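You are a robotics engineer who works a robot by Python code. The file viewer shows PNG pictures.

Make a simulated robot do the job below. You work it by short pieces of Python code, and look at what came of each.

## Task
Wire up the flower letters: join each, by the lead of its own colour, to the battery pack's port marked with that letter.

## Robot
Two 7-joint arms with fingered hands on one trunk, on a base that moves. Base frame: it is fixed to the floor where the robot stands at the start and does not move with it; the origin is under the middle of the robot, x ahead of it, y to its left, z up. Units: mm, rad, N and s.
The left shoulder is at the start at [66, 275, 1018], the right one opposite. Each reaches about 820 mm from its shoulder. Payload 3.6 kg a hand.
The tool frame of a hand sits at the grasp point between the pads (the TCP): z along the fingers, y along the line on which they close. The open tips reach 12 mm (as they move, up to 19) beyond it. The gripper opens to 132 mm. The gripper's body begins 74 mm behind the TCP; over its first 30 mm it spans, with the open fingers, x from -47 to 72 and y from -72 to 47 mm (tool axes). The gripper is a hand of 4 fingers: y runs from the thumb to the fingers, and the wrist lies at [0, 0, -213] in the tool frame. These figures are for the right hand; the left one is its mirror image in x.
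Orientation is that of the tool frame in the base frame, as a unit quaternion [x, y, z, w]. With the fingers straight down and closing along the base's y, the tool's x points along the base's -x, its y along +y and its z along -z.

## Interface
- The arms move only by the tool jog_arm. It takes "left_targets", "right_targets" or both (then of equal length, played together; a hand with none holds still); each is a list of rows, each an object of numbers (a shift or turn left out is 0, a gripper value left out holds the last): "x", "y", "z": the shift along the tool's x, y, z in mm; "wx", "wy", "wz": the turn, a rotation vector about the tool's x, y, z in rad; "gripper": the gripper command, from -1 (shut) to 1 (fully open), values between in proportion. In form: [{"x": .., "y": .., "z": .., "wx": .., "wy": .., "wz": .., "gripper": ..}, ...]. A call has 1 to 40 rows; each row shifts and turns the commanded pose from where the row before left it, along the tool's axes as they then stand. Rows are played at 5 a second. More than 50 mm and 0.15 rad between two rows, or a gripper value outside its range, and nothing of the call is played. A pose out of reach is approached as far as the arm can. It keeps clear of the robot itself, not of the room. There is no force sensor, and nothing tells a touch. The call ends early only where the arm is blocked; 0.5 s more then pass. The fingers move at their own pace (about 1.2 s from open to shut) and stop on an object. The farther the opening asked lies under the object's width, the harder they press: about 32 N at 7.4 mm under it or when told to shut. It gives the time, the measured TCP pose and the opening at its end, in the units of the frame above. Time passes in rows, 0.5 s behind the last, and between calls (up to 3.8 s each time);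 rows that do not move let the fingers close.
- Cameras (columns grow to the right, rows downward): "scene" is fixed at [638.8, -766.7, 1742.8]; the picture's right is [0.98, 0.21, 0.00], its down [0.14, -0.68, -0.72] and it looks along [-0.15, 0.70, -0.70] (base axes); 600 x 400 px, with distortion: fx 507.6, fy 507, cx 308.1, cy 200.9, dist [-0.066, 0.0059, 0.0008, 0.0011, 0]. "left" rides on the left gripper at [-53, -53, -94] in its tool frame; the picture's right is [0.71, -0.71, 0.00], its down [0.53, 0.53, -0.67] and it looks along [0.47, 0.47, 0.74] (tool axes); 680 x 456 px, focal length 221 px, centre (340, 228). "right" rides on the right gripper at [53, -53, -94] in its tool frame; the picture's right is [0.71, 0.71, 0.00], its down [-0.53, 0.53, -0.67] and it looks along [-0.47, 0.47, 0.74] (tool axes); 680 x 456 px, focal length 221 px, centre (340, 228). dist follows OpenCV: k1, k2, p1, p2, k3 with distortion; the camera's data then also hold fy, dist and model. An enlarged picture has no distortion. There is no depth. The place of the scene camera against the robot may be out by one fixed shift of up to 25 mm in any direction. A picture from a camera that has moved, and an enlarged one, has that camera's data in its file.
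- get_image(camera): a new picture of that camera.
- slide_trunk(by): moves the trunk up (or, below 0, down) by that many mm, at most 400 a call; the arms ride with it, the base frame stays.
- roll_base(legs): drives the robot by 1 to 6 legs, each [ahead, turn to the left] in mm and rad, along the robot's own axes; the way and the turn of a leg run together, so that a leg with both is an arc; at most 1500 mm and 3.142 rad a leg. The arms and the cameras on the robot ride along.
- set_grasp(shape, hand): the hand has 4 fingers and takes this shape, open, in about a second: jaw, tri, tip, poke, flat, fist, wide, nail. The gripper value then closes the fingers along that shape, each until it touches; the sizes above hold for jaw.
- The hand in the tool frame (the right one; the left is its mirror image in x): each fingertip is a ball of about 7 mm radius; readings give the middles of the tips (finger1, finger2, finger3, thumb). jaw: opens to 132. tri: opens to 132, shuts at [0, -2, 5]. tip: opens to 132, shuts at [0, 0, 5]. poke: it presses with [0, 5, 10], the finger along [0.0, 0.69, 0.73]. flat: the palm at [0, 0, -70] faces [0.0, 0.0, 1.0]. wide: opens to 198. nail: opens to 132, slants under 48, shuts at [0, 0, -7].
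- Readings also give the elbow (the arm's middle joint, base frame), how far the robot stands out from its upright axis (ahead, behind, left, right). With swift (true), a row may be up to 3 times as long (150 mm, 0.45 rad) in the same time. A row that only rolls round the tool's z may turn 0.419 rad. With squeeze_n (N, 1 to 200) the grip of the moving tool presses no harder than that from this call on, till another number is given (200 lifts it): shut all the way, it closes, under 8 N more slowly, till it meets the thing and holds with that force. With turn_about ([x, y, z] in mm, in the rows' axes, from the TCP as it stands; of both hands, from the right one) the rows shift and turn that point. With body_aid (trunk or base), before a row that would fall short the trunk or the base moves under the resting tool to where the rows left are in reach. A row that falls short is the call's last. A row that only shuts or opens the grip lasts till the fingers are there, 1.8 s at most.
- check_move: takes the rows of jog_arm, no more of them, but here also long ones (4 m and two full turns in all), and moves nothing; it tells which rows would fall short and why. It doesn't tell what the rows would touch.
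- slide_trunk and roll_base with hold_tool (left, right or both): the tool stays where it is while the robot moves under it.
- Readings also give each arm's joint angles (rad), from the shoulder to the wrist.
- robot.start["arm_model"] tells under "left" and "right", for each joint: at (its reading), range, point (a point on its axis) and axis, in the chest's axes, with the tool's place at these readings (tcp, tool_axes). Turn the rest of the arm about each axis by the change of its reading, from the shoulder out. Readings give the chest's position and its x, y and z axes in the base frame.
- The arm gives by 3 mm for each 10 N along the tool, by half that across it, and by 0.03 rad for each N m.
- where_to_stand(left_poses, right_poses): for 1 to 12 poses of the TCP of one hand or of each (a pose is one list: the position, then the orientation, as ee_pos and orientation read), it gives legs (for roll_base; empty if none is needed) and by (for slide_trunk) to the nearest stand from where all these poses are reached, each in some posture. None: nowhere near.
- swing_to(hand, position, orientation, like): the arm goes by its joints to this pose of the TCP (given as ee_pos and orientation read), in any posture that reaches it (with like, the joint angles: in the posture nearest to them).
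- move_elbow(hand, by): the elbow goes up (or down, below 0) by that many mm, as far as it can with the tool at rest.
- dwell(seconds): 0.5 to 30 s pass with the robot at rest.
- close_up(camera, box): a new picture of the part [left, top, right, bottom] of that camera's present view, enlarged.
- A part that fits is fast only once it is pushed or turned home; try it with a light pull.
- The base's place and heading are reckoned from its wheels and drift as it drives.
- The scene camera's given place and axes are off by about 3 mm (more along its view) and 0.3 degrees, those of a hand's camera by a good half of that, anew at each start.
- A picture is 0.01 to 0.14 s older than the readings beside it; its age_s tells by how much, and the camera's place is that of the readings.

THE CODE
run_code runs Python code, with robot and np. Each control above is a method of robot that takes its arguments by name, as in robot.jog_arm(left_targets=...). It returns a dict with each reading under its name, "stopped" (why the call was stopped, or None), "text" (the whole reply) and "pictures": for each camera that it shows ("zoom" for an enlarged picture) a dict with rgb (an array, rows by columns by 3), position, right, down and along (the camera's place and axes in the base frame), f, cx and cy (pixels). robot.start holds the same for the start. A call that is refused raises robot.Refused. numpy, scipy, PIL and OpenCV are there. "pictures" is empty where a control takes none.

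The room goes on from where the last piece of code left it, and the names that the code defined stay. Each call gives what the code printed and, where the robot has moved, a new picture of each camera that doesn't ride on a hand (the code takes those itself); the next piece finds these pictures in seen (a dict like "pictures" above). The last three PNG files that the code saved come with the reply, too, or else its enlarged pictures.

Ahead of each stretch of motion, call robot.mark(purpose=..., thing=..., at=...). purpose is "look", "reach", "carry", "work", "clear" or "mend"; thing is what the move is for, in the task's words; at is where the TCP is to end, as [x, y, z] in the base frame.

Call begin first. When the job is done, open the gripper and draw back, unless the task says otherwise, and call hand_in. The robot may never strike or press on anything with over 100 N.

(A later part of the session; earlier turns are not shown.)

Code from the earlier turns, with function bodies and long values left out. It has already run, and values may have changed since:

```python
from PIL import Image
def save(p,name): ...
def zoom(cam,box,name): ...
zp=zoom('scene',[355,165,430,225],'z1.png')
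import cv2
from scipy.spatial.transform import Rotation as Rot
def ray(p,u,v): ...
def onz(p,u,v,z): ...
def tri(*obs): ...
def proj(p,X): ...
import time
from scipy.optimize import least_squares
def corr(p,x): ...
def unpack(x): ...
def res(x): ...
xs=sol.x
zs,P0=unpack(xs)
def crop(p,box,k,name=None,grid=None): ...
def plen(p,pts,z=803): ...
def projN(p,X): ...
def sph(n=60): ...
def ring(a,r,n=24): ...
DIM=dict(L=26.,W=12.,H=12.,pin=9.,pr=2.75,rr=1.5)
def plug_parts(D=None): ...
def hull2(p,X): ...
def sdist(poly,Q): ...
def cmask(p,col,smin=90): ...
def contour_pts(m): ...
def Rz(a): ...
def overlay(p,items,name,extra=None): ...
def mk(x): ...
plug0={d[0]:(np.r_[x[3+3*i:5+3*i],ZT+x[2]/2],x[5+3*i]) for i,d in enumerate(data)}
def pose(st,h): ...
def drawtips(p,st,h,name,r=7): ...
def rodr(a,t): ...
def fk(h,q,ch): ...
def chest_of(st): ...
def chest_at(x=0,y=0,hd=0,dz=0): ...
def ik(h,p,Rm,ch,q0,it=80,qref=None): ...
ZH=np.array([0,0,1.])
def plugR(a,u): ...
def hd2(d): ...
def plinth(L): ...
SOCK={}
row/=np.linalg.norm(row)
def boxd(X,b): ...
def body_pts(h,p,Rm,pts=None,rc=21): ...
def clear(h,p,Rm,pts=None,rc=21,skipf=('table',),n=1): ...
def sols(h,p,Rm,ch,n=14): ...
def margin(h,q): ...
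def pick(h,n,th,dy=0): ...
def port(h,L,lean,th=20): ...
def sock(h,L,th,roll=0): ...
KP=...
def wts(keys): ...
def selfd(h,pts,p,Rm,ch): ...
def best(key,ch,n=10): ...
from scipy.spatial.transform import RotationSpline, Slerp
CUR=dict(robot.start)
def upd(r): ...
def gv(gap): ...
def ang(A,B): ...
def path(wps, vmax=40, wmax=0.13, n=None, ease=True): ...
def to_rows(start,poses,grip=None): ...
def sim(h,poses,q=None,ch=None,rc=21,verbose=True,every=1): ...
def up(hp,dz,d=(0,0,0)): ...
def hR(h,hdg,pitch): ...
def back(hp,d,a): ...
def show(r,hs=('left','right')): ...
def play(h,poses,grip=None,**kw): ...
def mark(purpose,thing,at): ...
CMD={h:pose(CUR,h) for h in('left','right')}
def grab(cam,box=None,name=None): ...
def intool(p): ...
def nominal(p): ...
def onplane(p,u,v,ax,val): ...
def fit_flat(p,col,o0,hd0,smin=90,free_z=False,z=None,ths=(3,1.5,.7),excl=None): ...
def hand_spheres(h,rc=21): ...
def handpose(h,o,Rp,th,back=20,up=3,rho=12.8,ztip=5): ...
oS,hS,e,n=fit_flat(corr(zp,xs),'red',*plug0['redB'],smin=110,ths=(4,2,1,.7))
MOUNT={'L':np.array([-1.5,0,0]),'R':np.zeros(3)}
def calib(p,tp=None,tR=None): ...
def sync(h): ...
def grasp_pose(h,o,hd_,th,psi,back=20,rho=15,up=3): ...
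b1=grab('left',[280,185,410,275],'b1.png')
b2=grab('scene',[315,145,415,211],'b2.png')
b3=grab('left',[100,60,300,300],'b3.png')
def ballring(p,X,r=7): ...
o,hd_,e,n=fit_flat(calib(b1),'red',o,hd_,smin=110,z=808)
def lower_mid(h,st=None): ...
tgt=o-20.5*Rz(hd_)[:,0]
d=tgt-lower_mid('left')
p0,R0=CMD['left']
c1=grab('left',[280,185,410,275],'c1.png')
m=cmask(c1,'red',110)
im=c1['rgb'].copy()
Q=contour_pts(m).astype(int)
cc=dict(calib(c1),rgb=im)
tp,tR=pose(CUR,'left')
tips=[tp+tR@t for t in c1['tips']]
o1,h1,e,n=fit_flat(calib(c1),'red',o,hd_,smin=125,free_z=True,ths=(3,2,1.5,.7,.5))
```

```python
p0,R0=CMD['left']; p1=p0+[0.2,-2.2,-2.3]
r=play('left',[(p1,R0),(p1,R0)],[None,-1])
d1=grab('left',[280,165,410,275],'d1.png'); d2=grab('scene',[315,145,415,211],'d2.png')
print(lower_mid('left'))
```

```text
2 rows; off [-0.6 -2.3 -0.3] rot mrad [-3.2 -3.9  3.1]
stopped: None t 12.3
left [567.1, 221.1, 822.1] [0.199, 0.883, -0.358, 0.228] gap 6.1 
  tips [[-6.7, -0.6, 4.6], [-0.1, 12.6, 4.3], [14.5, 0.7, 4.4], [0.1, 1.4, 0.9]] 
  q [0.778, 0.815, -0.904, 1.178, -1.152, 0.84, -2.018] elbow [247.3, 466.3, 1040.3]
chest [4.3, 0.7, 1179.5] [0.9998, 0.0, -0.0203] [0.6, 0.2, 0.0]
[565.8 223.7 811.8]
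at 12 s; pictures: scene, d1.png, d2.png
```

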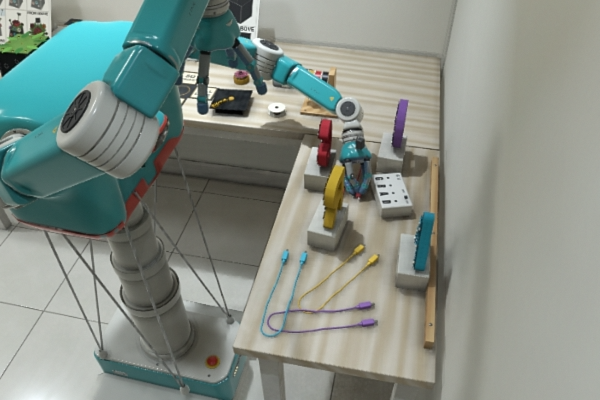

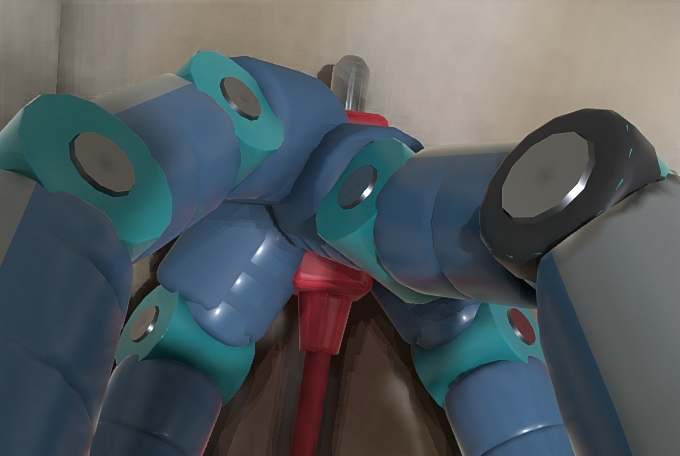

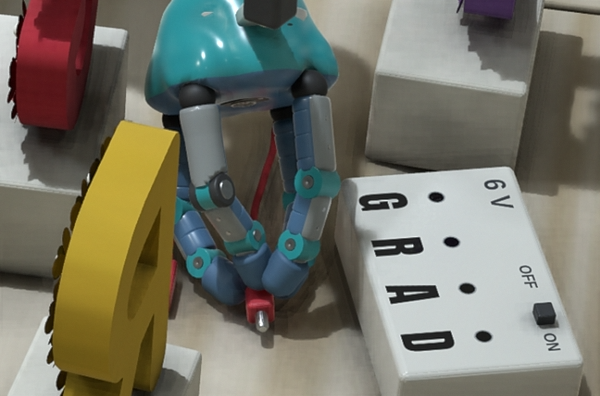

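```python
d3=crop(d2,(180,220,340,350),5,'d3.png')
d4=grab('right',None,'d4.png')
print(projN(d4,np.array([[566,215,808.]])))
uv=proj(d4,[566,215,808.]); d5=grab('right',[uv[0]-57,uv[1]-38,uv[0]+57,uv[1]+38]); d6=crop(d5,(240,150,440,300),4,'d6.png')
d7=crop(d1,(250,30,450,380),3,'d7.png')
```

```text
[[356.7 210.2]]
at 12 s; pictures: d4.png, d6.png, d7.png
```

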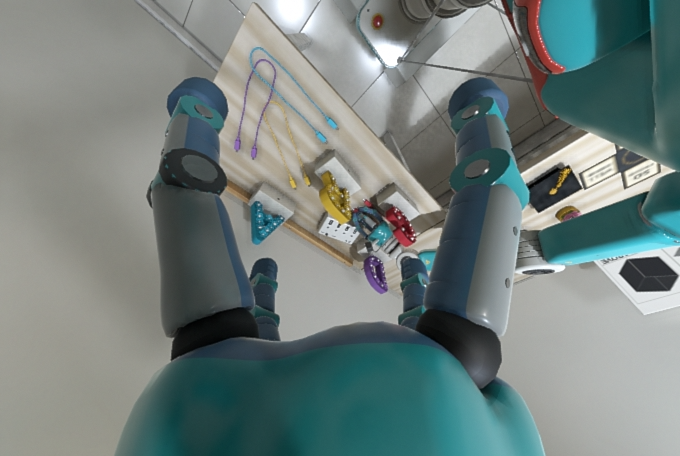

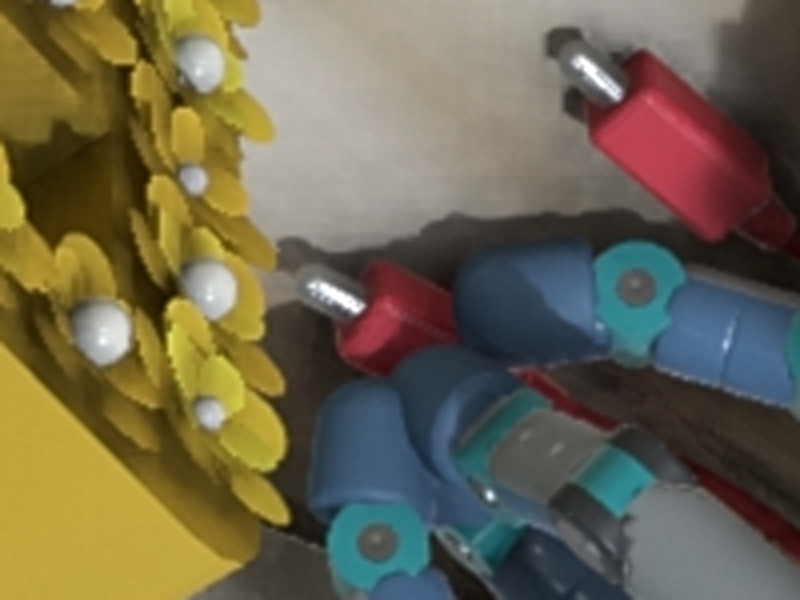

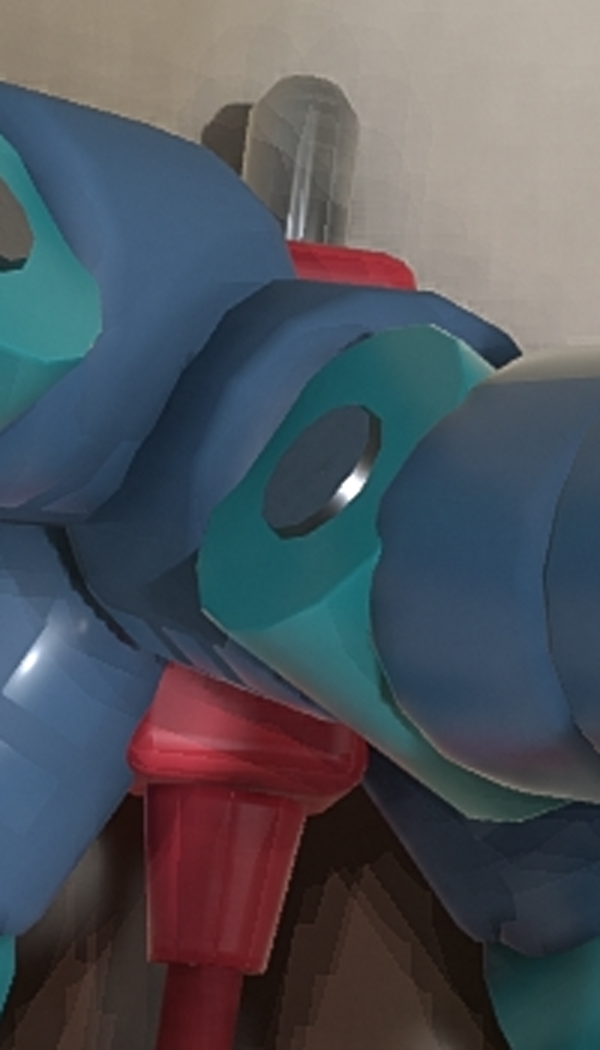

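```python
def fit6(views,o0,R0,prior=(5,0.3),shift=None):
    # views: list of (picture, {part:[pixels]}); later views may get a free image shift
    pp=plug_parts(); ns=len(views)-1 if shift else 0
    def f(x):
        o=o0+x[:3];Rm=R0@Rot.from_rotvec(x[3:6]).as_matrix(); r=[x[:3]/prior[0]*.1,x[3:6]/prior[1]*.1]
        for i,(p,dd) in enumerate(views):
            sc_=np.dot(o-p['position'],p['along'])/p['f']; sh=x[4+2*i:6+2*i]/sc_ if (shift and i>0) else 0
            for k,Q in dd.items(): r.append(sdist(hull2(p,o+pp[k]@Rm.T),np.array(Q,float)+sh)*sc_)
        if ns: r.append(x[6:]/shift*.1)
        return np.concatenate(r)
    s=least_squares(f,np.zeros(6+2*ns),loss='soft_l1',f_scale=.2,x_scale=np.r_[1,1,1,.05,.05,.05,np.ones(2*ns)],diff_step=None,jac='3-point')
    x=s.x; return o0+x[:3],R0@Rot.from_rotvec(x[3:6]).as_matrix(),float(np.std(s.fun)),x[6:]
V=[(calib(d7),dict(pin=[(305,75),(270,88),(342,92),(248,130),(357,125),(350,220),(246,170)],body=[(330,246),(395,253),(414,275),(130,750),(150,700),(365,770),(345,795),(320,812)],cone=[(146,800),(148,880),(149,950),(267,955),(285,890),(300,830)])),
   (d6,dict(pin=[(297,285),(310,268),(345,278),(305,303),(335,318)],body=[(375,262),(400,268),(440,290),(338,345),(350,365),(375,375)]))]
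o2,R2,e,sh=fit6(V,np.array([569,208,807.]),Rz(np.radians(-78)),shift=3); print(o2,Rot.from_matrix(R2).as_euler('ZYX',degrees=True),e,sh)
tp,tR=pose(CUR,'left'); tips=np.array([tp+tR@t for t in d1['tips']]); print('tips in plug frame',(tips-o2)@R2)
overlay(calib(d7),[(o2,R2,DIM)],'d7o.png',[ballring(calib(d7),X) for X in tips])
overlay(corr(d3,xs),[(o2,R2,DIM)],'d3o.png')
save(d3,'d3.png')
```

```text
[570.  206.  808.1] [-77.    0.4   3.1] 0.3508454705709015 [-0.7 -1.2]
tips in plug frame [[ -9.2   6.5  14.7]
 [-18.8   9.5   3.9]
 [-17.8  -9.3   3.3]
 [-15.6   2.2  12.4]]
at 12 s; pictures: d7o.png, d3o.png, d3.png
```

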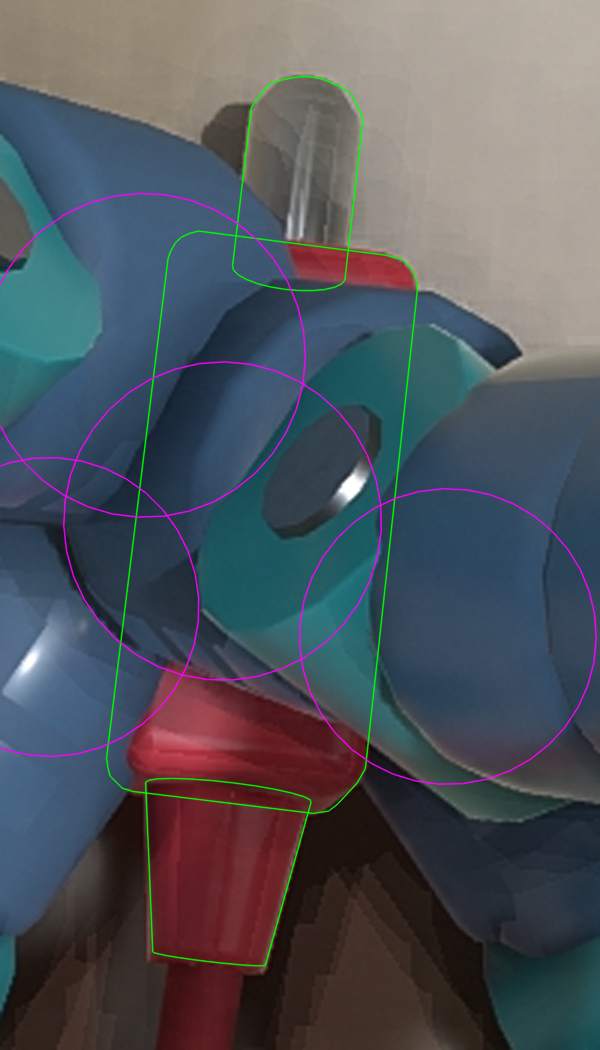

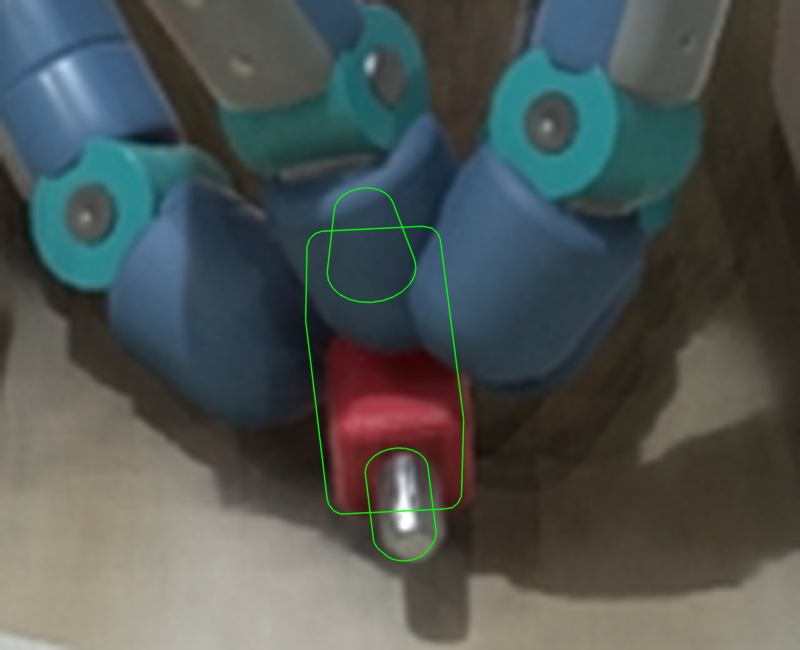

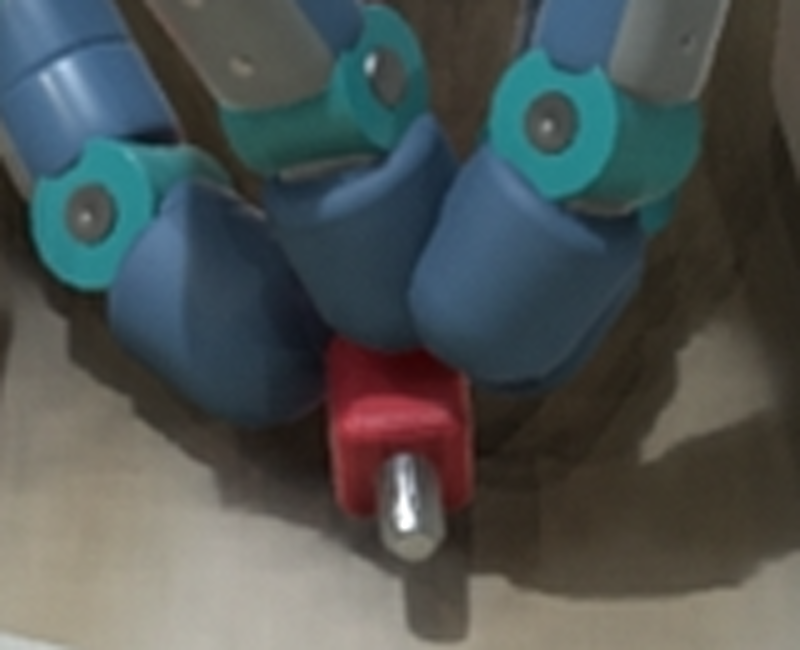

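```python
mark('carry','red lead, first plug, to port G',KP['portG'][1])
p0,R0=CMD['left']
r=play('left',[(p0+[0,0,4],R0),(p0+[-1,0,14],R0),(p0+[-2,0,32],R0),(p0+[-2,0,48],R0)])
e1=grab('left',[280,165,410,275],'e1.png'); e2=grab('scene',[315,135,415,201],'e2.png')
```

```text
4 rows; off [-0.5 -1.8  0.9] rot mrad [-1.8 -6.   4.2]
stopped: None t 13.5
left [565.2, 221.6, 871.3] [0.199, 0.883, -0.357, 0.229] gap 6.1 
  tips [[-6.7, -0.6, 4.6], [-0.1, 12.6, 4.3], [14.5, 0.7, 4.4], [0.1, 1.4, 0.9]] 
  q [0.838, 0.92, -0.942, 1.321, -1.138, 0.826, -1.892] elbow [246.8, 483.2, 1068.2]
chest [5.4, 0.2, 1177.8] [0.9998, 0.0, -0.0204] [0.6, 0.2, 0.0]
at 14 s; pictures: scene, e1.png, e2.png
```

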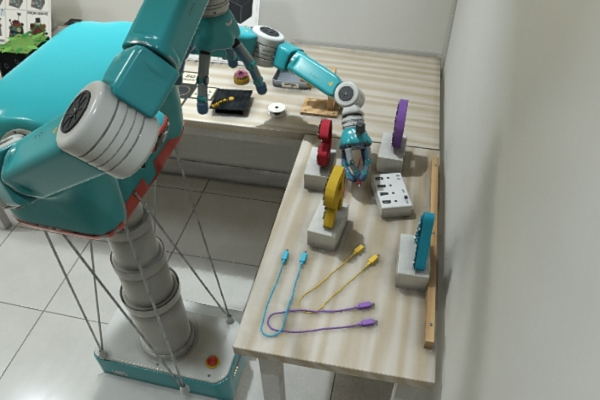

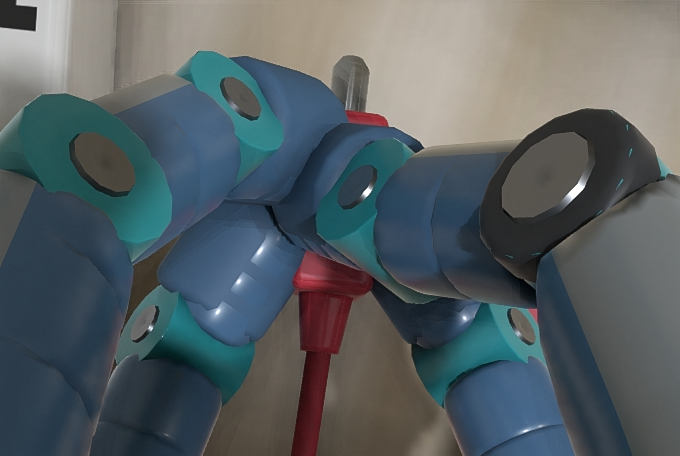

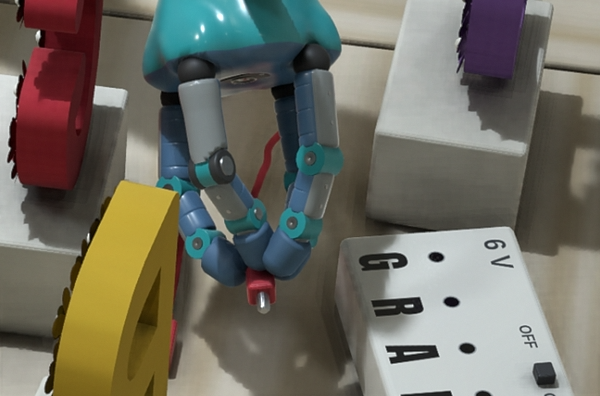

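```python
o2,R2,e,sh=fit6(V[:1]+V[1:],np.array([569,208,807.]),Rz(np.radians(-78)),shift=3)
tpd,tRd=d1['tp'],d1['tR']
# plug lay flat on the table when it was gripped
def fitflat_pts(view,o0,hd0,z):
    p,dd=view; pp=plug_parts()
    def f(x):
        o=np.r_[x[:2],z];Rm=Rz(x[2]); sc_=np.dot(o-p['position'],p['along'])/p['f']
        return np.concatenate([sdist(hull2(p,o+pp[k]@Rm.T),np.array(Q,float))*sc_ for k,Q in dd.items()])
    s=least_squares(f,np.r_[o0[:2],hd0],loss='soft_l1',f_scale=.2,x_scale=[1,1,.05],jac='3-point'); return np.r_[s.x[:2],z],s.x[2],np.std(s.fun)
o3,h3,e=fitflat_pts(V[0],o2,np.radians(-77),807.3); print(o3,np.degrees(h3),e)
INH={'left':(tRd.T@(o3-tpd),tRd.T@Rz(h3))}; print(INH['left'])
def tool_for(h,o,Rp):
    po,Ro=INH[h]; Rm=Rp@Ro.T; return o-Rm@po,Rm
def chest_at(x=0,y=0,hd=0,dz=0):
    t=np.interp(dz,[-200,0,180,220],[.22,.116,.021,0]); cx=np.interp(dz,[-200,0,180,220],[45,24,4.5,0])
    return np.array([x,y,998+dz])+Rz(hd)@np.array([cx,0,0]),Rz(hd)@Rot.from_rotvec([0,t,0]).as_matrix()
HP=dict(back=18,up=3.5,rho=9.5,ztip=4.4)
def pick(h,n,th=40,dy=0): o,a=plug0[n]; return (h,)+handpose(h,o,Rz(a+np.radians(dy)),th,**HP)
def port(h,L,lean,th=40): return (h,)+handpose(h,P0['p'+L],plugR([0,0,-1],hd2(lean)),th,**HP)
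def sock(h,L,th=40,roll=0,gap=0):
    o,a=SOCK[L]; return (h,)+handpose(h,o-gap*a,plugR(a,ZH)@Rot.from_rotvec([np.radians(roll),0,0]).as_matrix(),th,**HP)
KP={'portG':port('left','G',-100),'redA':pick('left','redA',40,-12),'sockG':sock('left','G',gap=25),
'yelB':pick('right','yelB'),'portR':port('right','R',-100),'yelA':pick('right','yelA'),'sockR':sock('right','R',gap=25),
'tealB':pick('right','tealB'),'sockA':sock('right','A',40,25),'tealA':pick('right','tealA'),'portA':port('right','A',-103),
'purB':pick('right','purB'),'portD':port('right','D',-105),'purA_L':pick('left','purA'),'sockD':sock('left','D',40,-10)}
for k,(h,p,Rm) in KP.items(): print(k,p,'wrist',p-213*Rm[:,2],clear(h,p,Rm,rc=10,n=3))
t0=time.time()
stands=[(0,0,0,180),(0,0,0,0),(70,0,0,60),(70,0,0,180),(70,0,0,280),(130,0,0,100),(130,0,0,180),(130,0,0,300),(70,5,12,100),(70,5,12,180),(70,5,12,280),(0,0,25,180),(70,5,20,180)]
print(' '*22,' '.join(f'{k:>6}' for k in KP))
for s_ in stands:
    ch=chest_at(s_[0],s_[1],np.radians(s_[2]),s_[3]); r=[best(k,ch,14) for k in KP]
    print(f'{str(s_):22}',' '.join(f'{b[0]:6.0f}' if b else '     -' for b in r))
print(time.time()-t0)
```

```text
[570.  205.7 807.3] -76.96726950059329 0.49326611032417206
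(array([ 2.8, -0.7, 21.4]), array([[-0.4, -0.8, -0.5],
       [-0.5,  0.7, -0.5],
       [ 0.8,  0.1, -0.6]]))
portG [636.9 252.9 853.4] wrist [ 613.2  118.  1016.6] [(-1.4, 'pack', 'finger'), (22.3, 'switch', 'finger'), (28.2, 'Rl', 'wrist')]
redA [526.9 219.2 820.7] wrist [558.  379.4 957.6] [(4.8, 'Gp', 'finger'), (16.1, 'Gl', 'finger'), (17.2, 'Dl', 'wrist')]
sockG [378.  274.4 850.6] wrist [214.9 270.5 987.5] [(24.3, 'Gp', 'finger'), (42.3, 'Gl', 'finger'), (97.7, 'table', 'palm')]
yelB [632.    0.6 820.8] wrist [ 545.6 -137.9  957.7] [(30.5, 'Ap', 'finger'), (44.1, 'Rp', 'finger'), (46.0, 'table', 'palm')]
portR [646.5 224.6 853.4] wrist [ 622.8   89.8 1016.6] [(-1.4, 'pack', 'finger'), (15.0, 'switch', 'finger'), (40.8, 'Rl', 'wrist')]
yelA [594.6  23.9 820.8] wrist [ 507.  -113.8  957.7] [(0.9, 'Rp', 'finger'), (21.3, 'Rl', 'finger'), (46.0, 'table', 'palm')]
sockR [438.1  84.3 850.6] wrist [276.1 104.1 987.5] [(24.4, 'Rp', 'finger'), (42.4, 'Rl', 'finger'), (76.6, 'table', 'palm')]
tealB [472.3 -29.6 820.8] wrist [ 465.1 -192.6  957.7] [(31.4, 'Rp', 'finger'), (43.2, 'Rl', 'finger'), (46.0, 'table', 'palm')]
sockA [675.4  -8.4 849.3] wrist [513.2 -69.1 973.4] [(-1.3, 'Ap', 'finger'), (16.7, 'Al', 'finger'), (44.8, 'Rl', 'wrist')]
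tealA [428.8 -33.4 820.8] wrist [ 428.6 -196.6  957.7] [(43.1, 'Rp', 'finger'), (46.0, 'table', 'palm'), (61.3, 'Rl', 'finger')]
portA [655.4 196.3 853.4] wrist [ 624.6   62.9 1016.6] [(-1.4, 'pack', 'finger'), (14.1, 'switch', 'finger'), (37.8, 'Al', 'wrist')]
purB [ 641.4 -172.6  820.8] wrist [ 490.  -233.6  957.7] [(46.0, 'table', 'palm'), (94.7, 'Ap', 'finger'), (94.9, 'rail', 'finger')]
portD [664.6 167.7 853.4] wrist [ 629.1   35.5 1016.6] [(-1.4, 'pack', 'finger'), (14.8, 'switch', 'finger'), (32.2, 'Al', 'wrist')]
purA_L [ 629.7 -130.6  820.8] wrist [ 480.7 -197.3  957.7] [(46.0, 'table', 'palm'), (70.9, 'Ap', 'finger'), (92.1, 'Al', 'finger')]
sockD [589.7 393.1 850.4] wrist [427.5 423.  985.2] [(-0.6, 'Dp', 'finger'), (17.4, 'Dl', 'finger'), (46.0, 'Gp', 'finger')]
                        portG   redA  sockG   yelB  portR   yelA  sockR  tealB  sockA  tealA  portA   purB  portD purA_L  sockD
(0, 0, 0, 180)              -     25     11     71      -     79     25    103     53     91      -     42      -      -     58
(0, 0, 0, 0)              -16     25      -    107      -     77     44     70     53     54      -     29      -      -     58
(70, 0, 0, 60)              9     25      -     82      -     62     36     51     53     37      -     55     26      -     43
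(70, 0, 0, 180)             1     25      -     88      -     57     25     77     53     64      -     66      -      -     58
(70, 0, 0, 280)            14     25     30     69      -     70     23    100     53     96      -     55      -      -     32
(130, 0, 0, 100)           21     25      -     52     21     41    -18     37     53     26     34     41     40      3     28
(130, 0, 0, 180)           27     25      -     67      -     65    -12     57     53     47     24     61     40      -     45
(130, 0, 0, 300)           27     25     32     75      -     66    -26     93     53     84      -     46      -      -     58
(70, 5, 12, 100)           12     25      -     60     29     58     30     36     53     25     38     27     40      -     42
(70, 5, 12, 180)            -     25     10     75     22     34     14     58     53     45     21     61     37      -     58
(70, 5, 12, 280)            -      -     39     65      -     58     18     88     53     76      -     59      -      -     58
(0, 0, 25, 180)             -      -     37     68     14     47     43     60     53     48     33     51     40      -     58
(70, 5, 20, 180)            -      7     17     55     41     64     37     46     53     33     46     49     40      -     58
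56.70952248573303
at 14 s; pictures: none, as the robot has not moved
```

```python
r=upd(robot.roll_base(legs=[[100,0]],hold_tool='left')); show(r)
sync('left'); sync('right')
RpG=plugR([0,0,-1],hd2(-97))
T=tool_for('left',P0['pG']+[0,0,9.7+22],RpG)
mid=Slerp([0,1],Rot.from_matrix([CMD['left'][1],T[1]]))
W=[CMD['left'],(np.array([590,228,905.]),mid(.4).as_matrix()),(np.array([622,245,905.]),mid(.85).as_matrix()),T]
ps=path(W); q,w=sim('left',ps,rc=10); print(w)
print(robot.check_move(left_targets=to_rows(CMD['left'],ps))['text'])
```

```text
stopped: None t 16.5
left [563.3, 218.4, 870.4] [0.203, 0.882, -0.36, 0.226] gap 6.1 
  tips [[-6.7, -0.6, 4.6], [-0.1, 12.6, 4.3], [14.5, 0.7, 4.4], [0.1, 1.4, 0.9]] 
  q [0.665, 1.157, -0.965, 1.785, -1.246, 0.63, -1.703] elbow [284.0, 539.4, 1087.9]
right [442.8, -86.3, 1294.3] [0.002, 1.0, 0.0, -0.001] gap 131.9 
  tips [[71.9, 0.3, 4.1], [-0.4, 72.6, 5.1], [-72.1, 0.1, 4.7], [-0.5, -72.3, 5.1]] 
  q [2.035, 0.735, -0.955, 1.559, 2.147, -2.012, -0.073] elbow [396.2, -336.1, 1375.2]
chest [104.5, -0.1, 1178.0] [0.9998, -0.0039, -0.0206] [95.8, -1.6, -0.002]
0 [565.2 218.9 874.2] err 0.000 mar 0.71 self 285 elb [ 293.  539. 1096.] (12.3, 'Gl', 'wrist') [0.71, 1.17, -1.0, 1.8, -1.3, 0.64, -1.63]
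1 [569.1 220.1 881.7] err 0.000 mar 0.69 self 285 elb [ 306.  536. 1113.] (19.1, 'Gl', 'wrist') [0.81, 1.18, -1.06, 1.82, -1.41, 0.69, -1.51]
2 [574.1 221.8 890.5] err 0.000 mar 0.68 self 283 elb [ 322.  529. 1129.] (34.3, 'Gl', 'palm') [0.91, 1.18, -1.12, 1.84, -1.51, 0.79, -1.39]
3 [579.3 223.7 897.9] err 0.000 mar 0.67 self 281 elb [ 337.  520. 1142.] (46.8, 'Gl', 'palm') [1.0, 1.16, -1.16, 1.84, -1.59, 0.9, -1.31]
4 [584.5 225.7 903. ] err 0.000 mar 0.68 self 278 elb [ 353.  508. 1152.] (52.5, 'pack', 'finger') [1.08, 1.12, -1.2, 1.83, -1.66, 1.01, -1.26]
5 [589.9 228.  905. ] err 0.000 mar 0.71 self 275 elb [ 368.  495. 1159.] (50.3, 'Rl', 'camera') [1.15, 1.08, -1.24, 1.81, -1.71, 1.11, -1.22]
6 [595.1 230.4 905. ] err 0.000 mar 0.74 self 272 elb [ 383.  479. 1164.] (44.0, 'Rl', 'camera') [1.21, 1.02, -1.28, 1.78, -1.76, 1.21, -1.2]
7 [600.1 233.1 905. ] err 0.000 mar 0.70 self 269 elb [ 397.  462. 1169.] (40.3, 'Rl', 'camera') [1.27, 0.97, -1.33, 1.74, -1.8, 1.31, -1.19]
8 [605.1 236.  905. ] err 0.000 mar 0.61 self 265 elb [ 409.  444. 1173.] (39.8, 'Rl', 'camera') [1.31, 0.91, -1.37, 1.7, -1.84, 1.4, -1.19]
9 [610.4 239.  905. ] err 0.000 mar 0.53 self 257 elb [ 421.  425. 1176.] (41.3, 'Rl', 'camera') [1.36, 0.85, -1.42, 1.65, -1.87, 1.48, -1.2]
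10 [616.2 242.2 905. ] err 0.000 mar 0.45 self 249 elb [ 431.  404. 1178.] (44.4, 'Rl', 'camera') [1.39, 0.78, -1.47, 1.6, -1.9, 1.56, -1.21]
11 [622.8 245.3 904.9] err 0.000 mar 0.38 self 241 elb [ 439.  383. 1178.] (48.8, 'Rl', 'camera') [1.42, 0.71, -1.53, 1.53, -1.93, 1.62, -1.23]
12 [630.7 248.6 896.6] err 0.000 mar 0.34 self 232 elb [ 446.  359. 1171.] (41.2, 'pack', 'finger') [1.44, 0.63, -1.59, 1.44, -1.98, 1.67, -1.26]
13 [635.9 250.6 888.7] err 0.000 mar 0.32 self 226 elb [ 449.  344. 1165.] (33.1, 'pack', 'finger') [1.43, 0.58, -1.63, 1.37, -2.0, 1.69, -1.29]
14 [638.1 251.5 885.5] err 0.000 mar 0.31 self 223 elb [ 450.  337. 1162.] (29.7, 'pack', 'finger') [1.43, 0.55, -1.64, 1.34, -2.02, 1.7, -1.3]
(12.3, 'Gl', 'wrist')
every row is in reach
left fingertips at the last pose, as now bent (base frame): [[644.0, 251.0, 878.0], [649.0, 260.0, 888.0], [629.0, 265.0, 886.0], [640.0, 253.0, 884.0]]
at 16 s; pictures: scene
```

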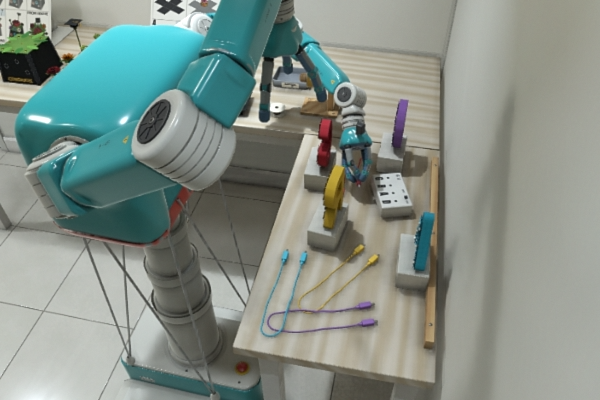

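```python
r=play('left',ps)
g0=grab('left',None,'g0.png'); g1=grab('left',[270,120,420,240],'g1.png'); g2=grab('scene',[335,140,435,206],'g2.png')
```

```text
15 rows; off [ 1.7  0.4 -0.7] rot mrad [ 0.9  2.  -4. ]
stopped: None t 20.3
left [639.8, 251.9, 884.8] [0.397, 0.851, 0.339, -0.059] gap 5.8 
  tips [[-6.3, 0.4, 5.0], [-0.1, 12.6, 4.3], [14.5, 0.7, 4.4], [-0.3, 1.9, 1.3]] 
  q [1.424, 0.557, -1.627, 1.346, -2.032, 1.71, -1.306] elbow [448.2, 338.7, 1159.6]
chest [104.4, -0.2, 1178.0] [0.9998, -0.0038, -0.0206] [95.6, -1.6, -0.002]
at 20 s; pictures: scene, g0.png, g1.png, g2.png
```

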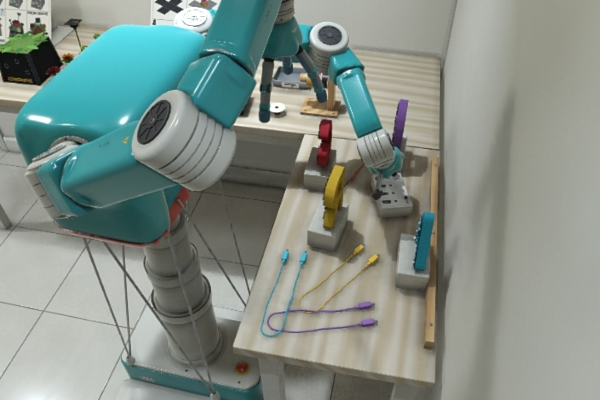

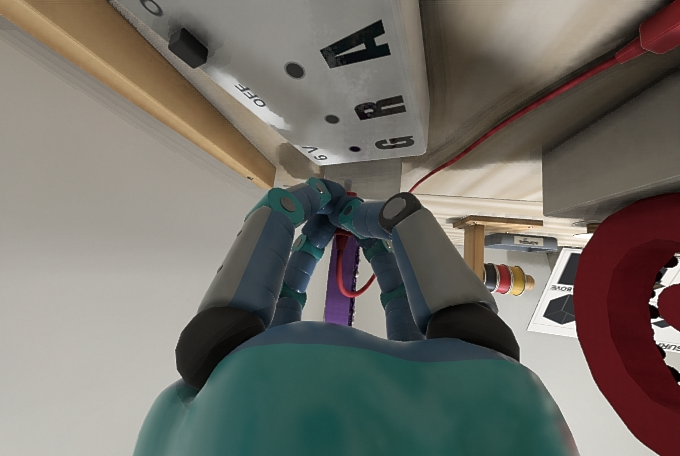

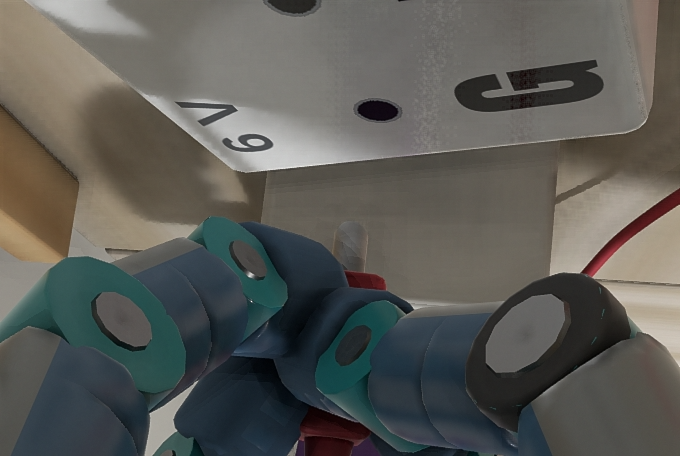

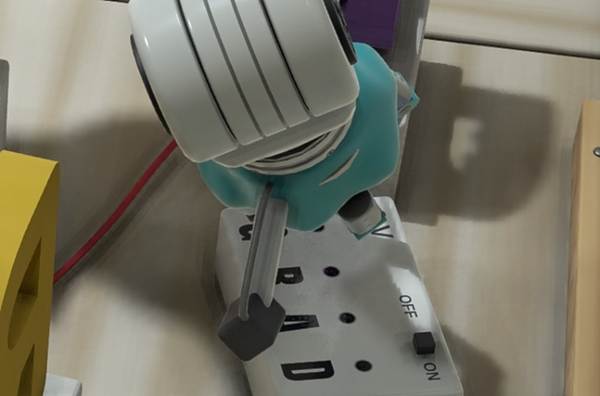

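```python
def look_at(cam,X,half=57,name=None,k=None,sub=None):
    p=grab(cam); uv=proj(corr(p,xs) if cam=='scene' else p,X); H,Wd=p['rgb'].shape[:2]; hh=half*H/Wd
    u=np.clip(uv[0],half,Wd-half); v=np.clip(uv[1],hh,H-hh)
    q=grab(cam,[round(u-half),round(v-hh),round(u+half),round(v+hh)])
    if k:
        c=proj(corr(q,xs) if cam=='scene' else q,X); H,Wd=q['rgb'].shape[:2]; w_,h_=int(450/k),int(330/k)
        cx=int(np.clip(c[0],w_,Wd-w_)); cy=int(np.clip(c[1],h_,H-h_)); q=crop(q,(cx-w_,cy-h_,cx+w_,cy+h_),k)
    if name: save(q,name)
    return q
g3=look_at('right',P0['pG']+[0,0,15],name='g3.png',k=3)
g4=grab('left',[130,0,440,208],'g4.png')
g5=grab('left',[295,135,409,211],'g5.png')
```

```text
at 20 s; pictures: g3.png, g4.png, g5.png
```

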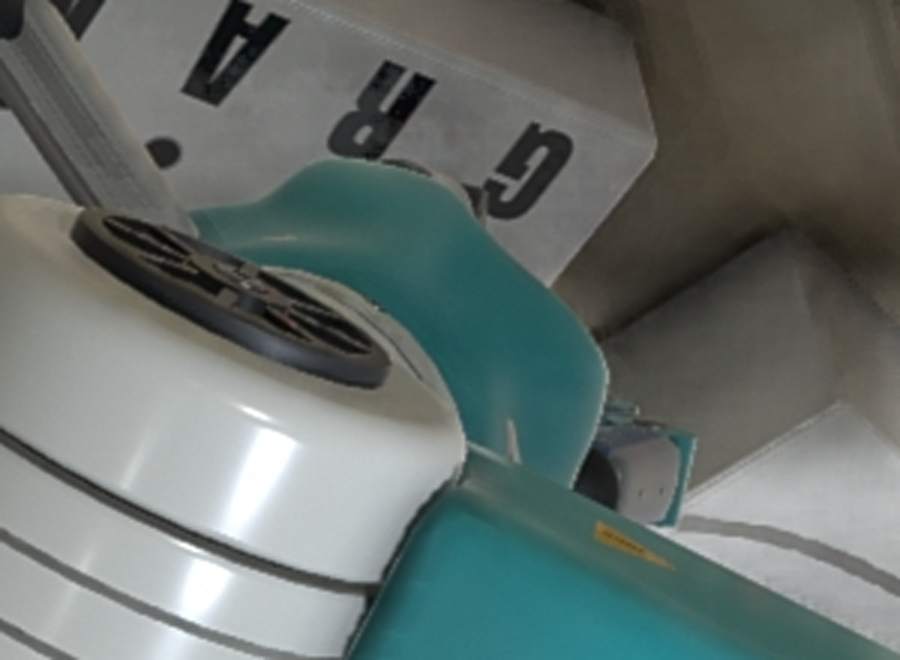

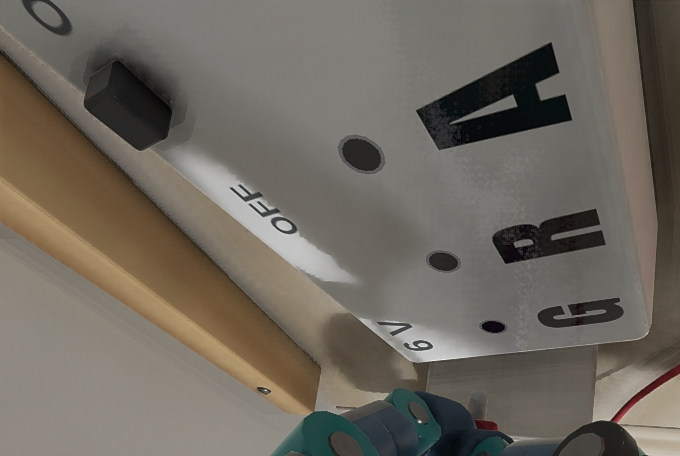

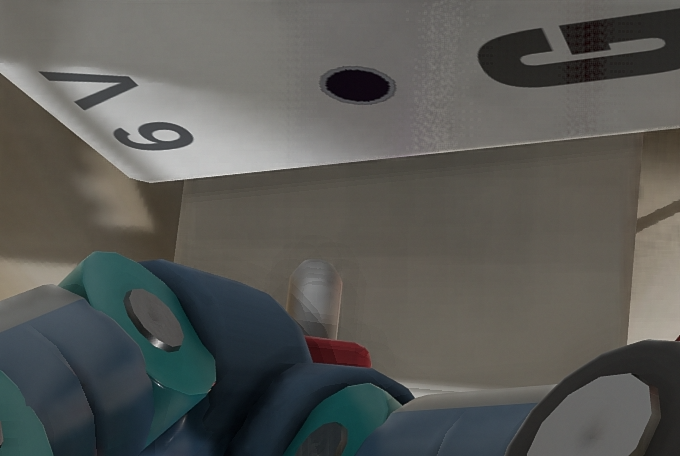

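```python
from scipy import ndimage as ndi
# pack frame: origin port G, X along the row toward D, Y toward the switch side, Z up
ex=-row; ey=np.cross(ZH,ex); PK0=(P0['pG'].copy(),np.stack([ex,ey,ZH],1)); print(ey)
GX=np.arange(-22,112,0.2); GY=np.arange(-44,42,0.2); GG=np.stack(np.meshgrid(GX,GY),-1)
def rectify(p,PK):
    X=PK[0]+GG@PK[1][:,:2].T; uv=projN(p,X.reshape(-1,3)).reshape(GG.shape).astype(np.float32)
    zz=((X-p['position'])@p['along'])>5; uv[~zz]=-10
    return cv2.remap(np.asarray(p['rgb']).astype(np.uint8),uv[...,0],uv[...,1],cv2.INTER_LINEAR,borderValue=(255,0,255))
def blob(im,c,hw):
    i0=int((c[1]-hw[1]-GY[0])/.2);i1=int((c[1]+hw[1]-GY[0])/.2);j0=int((c[0]-hw[0]-GX[0])/.2);j1=int((c[0]+hw[0]-GX[0])/.2)
    w=im[max(i0,0):i1,max(j0,0):j1].astype(float); g=w.mean(-1); bd=np.r_[g[0],g[-1],g[:,0],g[:,-1]]
    sat=w.max(-1)-w.min(-1)
    lo=np.percentile(g,4); hi=np.percentile(bd,30)
    if (sat>45).mean()>.01 or hi-lo<15 or bd.min()<lo+.35*(hi-lo): return None
    m=np.clip((lo+.62*(hi-lo)-g)/(.3*(hi-lo)),0,1); yy,xx=ndi.center_of_mass(m)
    return np.array([GX[max(j0,0)]+xx*.2,GY[max(i0,0)]+yy*.2])
ims=[rectify(corr(zp,xs),PK0),rectify(calib(b3),PK0),rectify(calib(g4),PK0)]
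Image.fromarray(np.concatenate(ims,0)).save('rect.png')
```

```text
[ 0.9  0.3 -0. ]
at 20 s; pictures: rect.png
```

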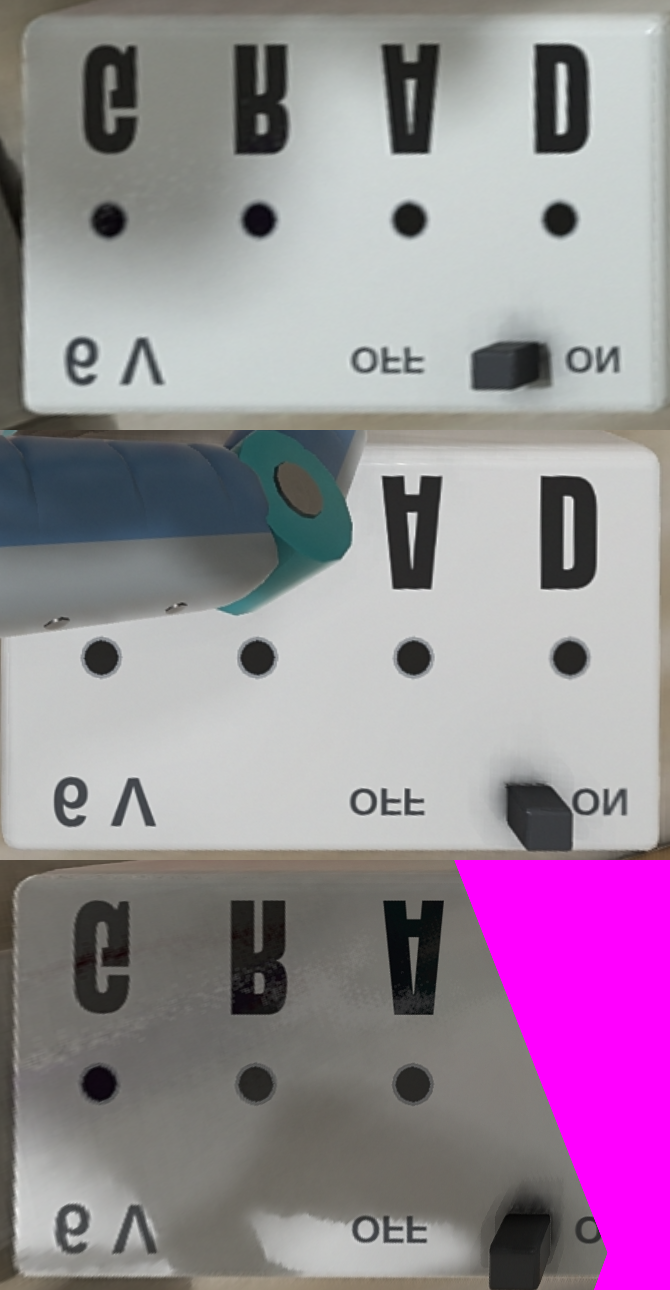

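```python
FE={'pG':((0,0),(6.5,6.5)),'pR':((30,0),(6.5,6.5)),'pA':((60,0),(6.5,6.5)),'pD':((90,0),(6.5,6.5)),
'G':((0,-24),(9,13.5)),'R':((30,-24),(9,13.5)),'A':((60,-24),(9,13.5)),'D':((90,-24),(9,13.5)),'6V':((1,28.3),(13,7.5)),'OFF':((55.5,28),(10,5.5))}
def blobs(p,PK,sc=1.0,off=(0,0),keys=None):
    im=rectify(p,PK); out={}
    for k,(c,hw) in FE.items():
        if keys and k not in keys: continue
        b=blob(im,np.array(c)*sc+off,hw)
        if b is not None: out[k]=b
    return out
def simfit(A,B):
    A=np.array(A);B=np.array(B);a=A[:,0]+1j*A[:,1];b=B[:,0]+1j*B[:,1]; M=np.stack([a,np.ones(len(a))],1); s,t_=np.linalg.lstsq(M,b,rcond=None)[0]; return s,t_
refs={}
for nm,p,sc_,off in(('scene',corr(zp,xs),1,(0,0)),('b3',calib(b3),1.043,(-1.8,1.6))):
    B=blobs(p,PK0,sc_,off); ks=['pG','pR','pA','pD']; s,t_=simfit([B[k] for k in ks],[(0,0),(30,0),(60,0),(90,0)])
    refs[nm]={k:np.array([(s*(v[0]+1j*v[1])+t_).real,(s*(v[0]+1j*v[1])+t_).imag]) for k,v in B.items()}; print(nm,abs(s)); 
for k in FE: print(k,[np.round(refs[n][k],2).tolist() for n in refs if k in refs[n]])
```

```text
scene 0.9971941943927666
b3 0.9603079168473965
pG [[0.02, 0.01], [0.01, 0.0]]
pR [[29.96, -0.01], [29.99, -0.0]]
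pA [[60.01, 0.0], [60.0, -0.0]]
pD [[90.01, 0.0], [90.0, 0.0]]
G [[0.27, -24.37]]
R [[30.25, -23.88]]
A [[60.33, -24.74], [59.65, -24.45]]
D [[90.23, -24.05], [89.55, -24.05]]
6V [[-0.05, 28.09], [-0.42, 27.81]]
OFF [[55.19, 28.25], [54.61, 27.93]]
at 20 s; pictures: none, as the robot has not moved
```

```python
def blob_px(p,PK,sc=1.0,off=(0,0),keys=None):
    return {k:proj(p,PK[0]+PK[1][:,:2]@v) for k,v in blobs(p,PK,sc,off,keys).items()}
VW=[(corr(zp,xs),blob_px(corr(zp,xs),PK0)),(calib(b3),blob_px(calib(b3),PK0,1.043,(-1.8,1.6))),(calib(g4),blob_px(calib(g4),PK0,1.045,(-2.2,1)))]
print([list(v[1]) for v in VW])
LK=[k for k in FE if k[0]!='p']
def fpts(x): 
    F={k:np.array([30.*i,0,x[0]]) for i,k in enumerate(['pG','pR','pA','pD'])}
    for i,k in enumerate(LK): F[k]=np.r_[x[1+2*i:3+2*i],0]
    return F
def pkpose(y): return PK0[0]+y[:3],Rot.from_rotvec(y[3:6]).as_matrix()@PK0[1]
def f(x):
    F=fpts(x); r=[]
    for i,(p,B) in enumerate(VW):
        y=x[13+6*i:19+6*i]; o,Rm=pkpose(y)
        for k,uv in B.items():
            X=o+Rm@F[k]; r+=list((proj(p,X)-uv)*np.dot(X-p['position'],p['along'])/p['f']/0.05)
        r+=list(y[3:5]/0.005)
    r+=list((np.array([x[13],x[14],x[15]])-[0,-3,3])/5)
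    return np.array(r)
s=least_squares(f,np.r_[0,np.concatenate([refs['scene'][k] for k in LK]),np.zeros(18)],loss='soft_l1',x_scale='jac'); PF=fpts(s.x)
print(s.cost,{k:np.round(v,2).tolist() for k,v in PF.items()})
for i in range(3): y=s.x[13+6*i:19+6*i]; print(np.round(pkpose(y)[0],2).tolist(),1000*y[3:])
PKl=pkpose(s.x[25:31])
def in_base(h,p):
    po,Ro=INH[h]; return p['tp']+p['tR']@po,p['tR']@Ro
o,Rm=in_base('left',g5); print('plug',o,'tip',o+9.7*Rm[:,0],Rm[:,0]*100)
def circ3(c,n,r):
    a=np.cross(n,[.3,.5,.1]);a/=np.linalg.norm(a);b=np.cross(n,a);t=np.linspace(0,2*np.pi,40)[:,None]; return c+r*(a*np.cos(t)+b*np.sin(t))
g6=grab('left',[295,170,409,246]); 
overlay(calib(g6),[(o,Rm,DIM)],'g6o.png'); overlay(calib(g5),[(o,Rm,DIM)],'g5o.png',[circ3(PKl[0]+[0,0,s.x[0]],ZH,3.3)])
```

```text
[['pG', 'pR', 'pA', 'pD', 'G', 'R', 'A', 'D', '6V', 'OFF'], ['pG', 'pR', 'pA', 'pD', 'A', 'D', '6V', 'OFF'], ['pG', 'pR', 'pA', 'G', 'R', 'A', '6V', 'OFF']]
15.36232268821105 {'pG': [0.0, 0.0, 0.4], 'pR': [30.0, 0.0, 0.4], 'pA': [60.0, 0.0, 0.4], 'pD': [90.0, 0.0, 0.4], 'G': [-0.19, -24.23, 0.0], 'R': [29.86, -23.73, 0.0], 'A': [59.89, -24.44, 0.0], 'D': [89.83, -23.89, 0.0], '6V': [-0.43, 28.25, 0.0], 'OFF': [54.76, 28.34, 0.0]}
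[639.2, 262.54, 841.29] [-0.6 -0.9 -2.7]
[637.01, 267.49, 842.41] [-1.9  0.9 -0.1]
[638.5, 262.55, 840.99] [-3.9  0.5 -0.8]
plug [641.  266.7 869.2] tip [641.  266.7 859.5] [  -0.2    0.1 -100. ]
at 20 s; pictures: g6o.png, g5o.png
```

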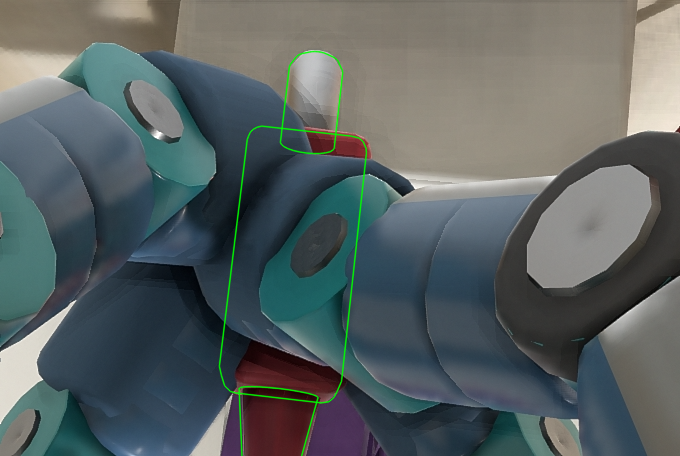

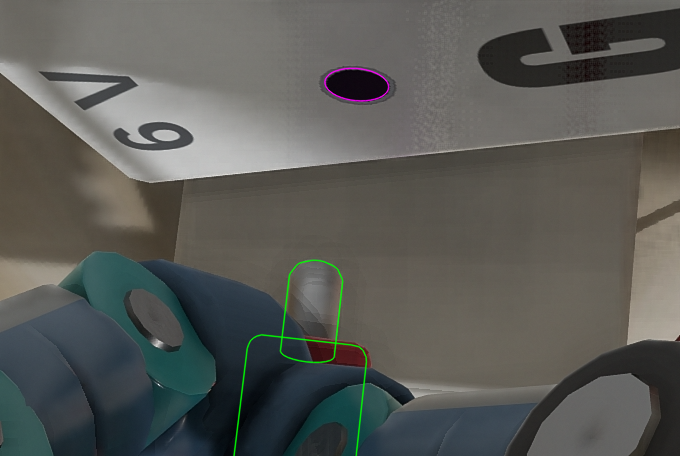

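```python
def packfit(p,PK,keys=None,it=2):
    for _ in range(it):
        B=blob_px(p,PK,keys=keys); PKc=PK
        def pose_(y): return PKc[0]+y[:3],Rot.from_rotvec(y[3:6]).as_matrix()@PKc[1]
        def f(y):
            o,Rm=pose_(y); r=[]
            for k,uv in B.items():
                X=o+Rm@PF[k]; r+=list((proj(p,X)-uv)*np.dot(X-p['position'],p['along'])/p['f']/0.05)
            r+=list(Rm[:2,2]/0.005)+list(y[:3]/10)
            return np.array(r)
        s=least_squares(f,np.zeros(6),loss='soft_l1',x_scale=[1,1,1,.01,.01,.01]); PK=pose_(s.x)
    print('packfit',list(B),'cost %.1f'%s.cost,'G',np.round(PK[0],2).tolist(),'tilt',np.round(1000*PK[1][:2,2],1))
    return PK
def shift(h,d,n=1,grip=None,**kw):
    p0,R0=CMD[h]; d=np.asarray(d,float); return play(h,[(p0+d*(i+1)/n,R0) for i in range(n)],grip,**kw)
d=PKl[0]+[0,0,3.4]-(o+9.7*Rm[:,0]); p0,R0=CMD['left']
r=play('left',[(p0+d*[.7,.7,.5],R0),(p0+d*[1,1,.85],R0),(p0+d,R0)])
h4=grab('left',[130,20,460,240],'h4.png'); h5=grab('left',[295,150,409,226])
PKl=packfit(calib(h4),PKl)
o,Rm=in_base('left',h5); print('tip-port',np.round(o+9.7*Rm[:,0]-PKl[0],2).tolist())
overlay(calib(h5),[(o,Rm,DIM)],'h5o.png',[circ3(PKl[0]+[0,0,.4],ZH,3.3)]); save(h5,'h5.png')
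```

```text
3 rows; off [ 0.7 -0.2 -1.6] rot mrad [ 0.9  2.  -4. ]
stopped: None t 21.9
left [636.3, 247.1, 868.9] [0.397, 0.851, 0.339, -0.059] gap 5.8 
  tips [[-6.3, 0.4, 5.0], [-0.1, 12.6, 4.3], [14.5, 0.7, 4.4], [-0.3, 1.9, 1.3]] 
  q [1.403, 0.532, -1.637, 1.325, -2.044, 1.693, -1.292] elbow [448.9, 336.0, 1150.2]
chest [104.4, -0.2, 1178.0] [0.9998, -0.0034, -0.0206] [95.6, -1.6, -0.002]
packfit ['pG', 'pR', 'pA', 'G', 'R', 'A', 'OFF'] cost 17.4 G [637.75, 259.86, 841.19] tilt [-1.8  9.9]
tip-port [-0.26, 2.02, 2.37]
at 22 s; pictures: scene, h4.png, h5o.png, h5.png
```

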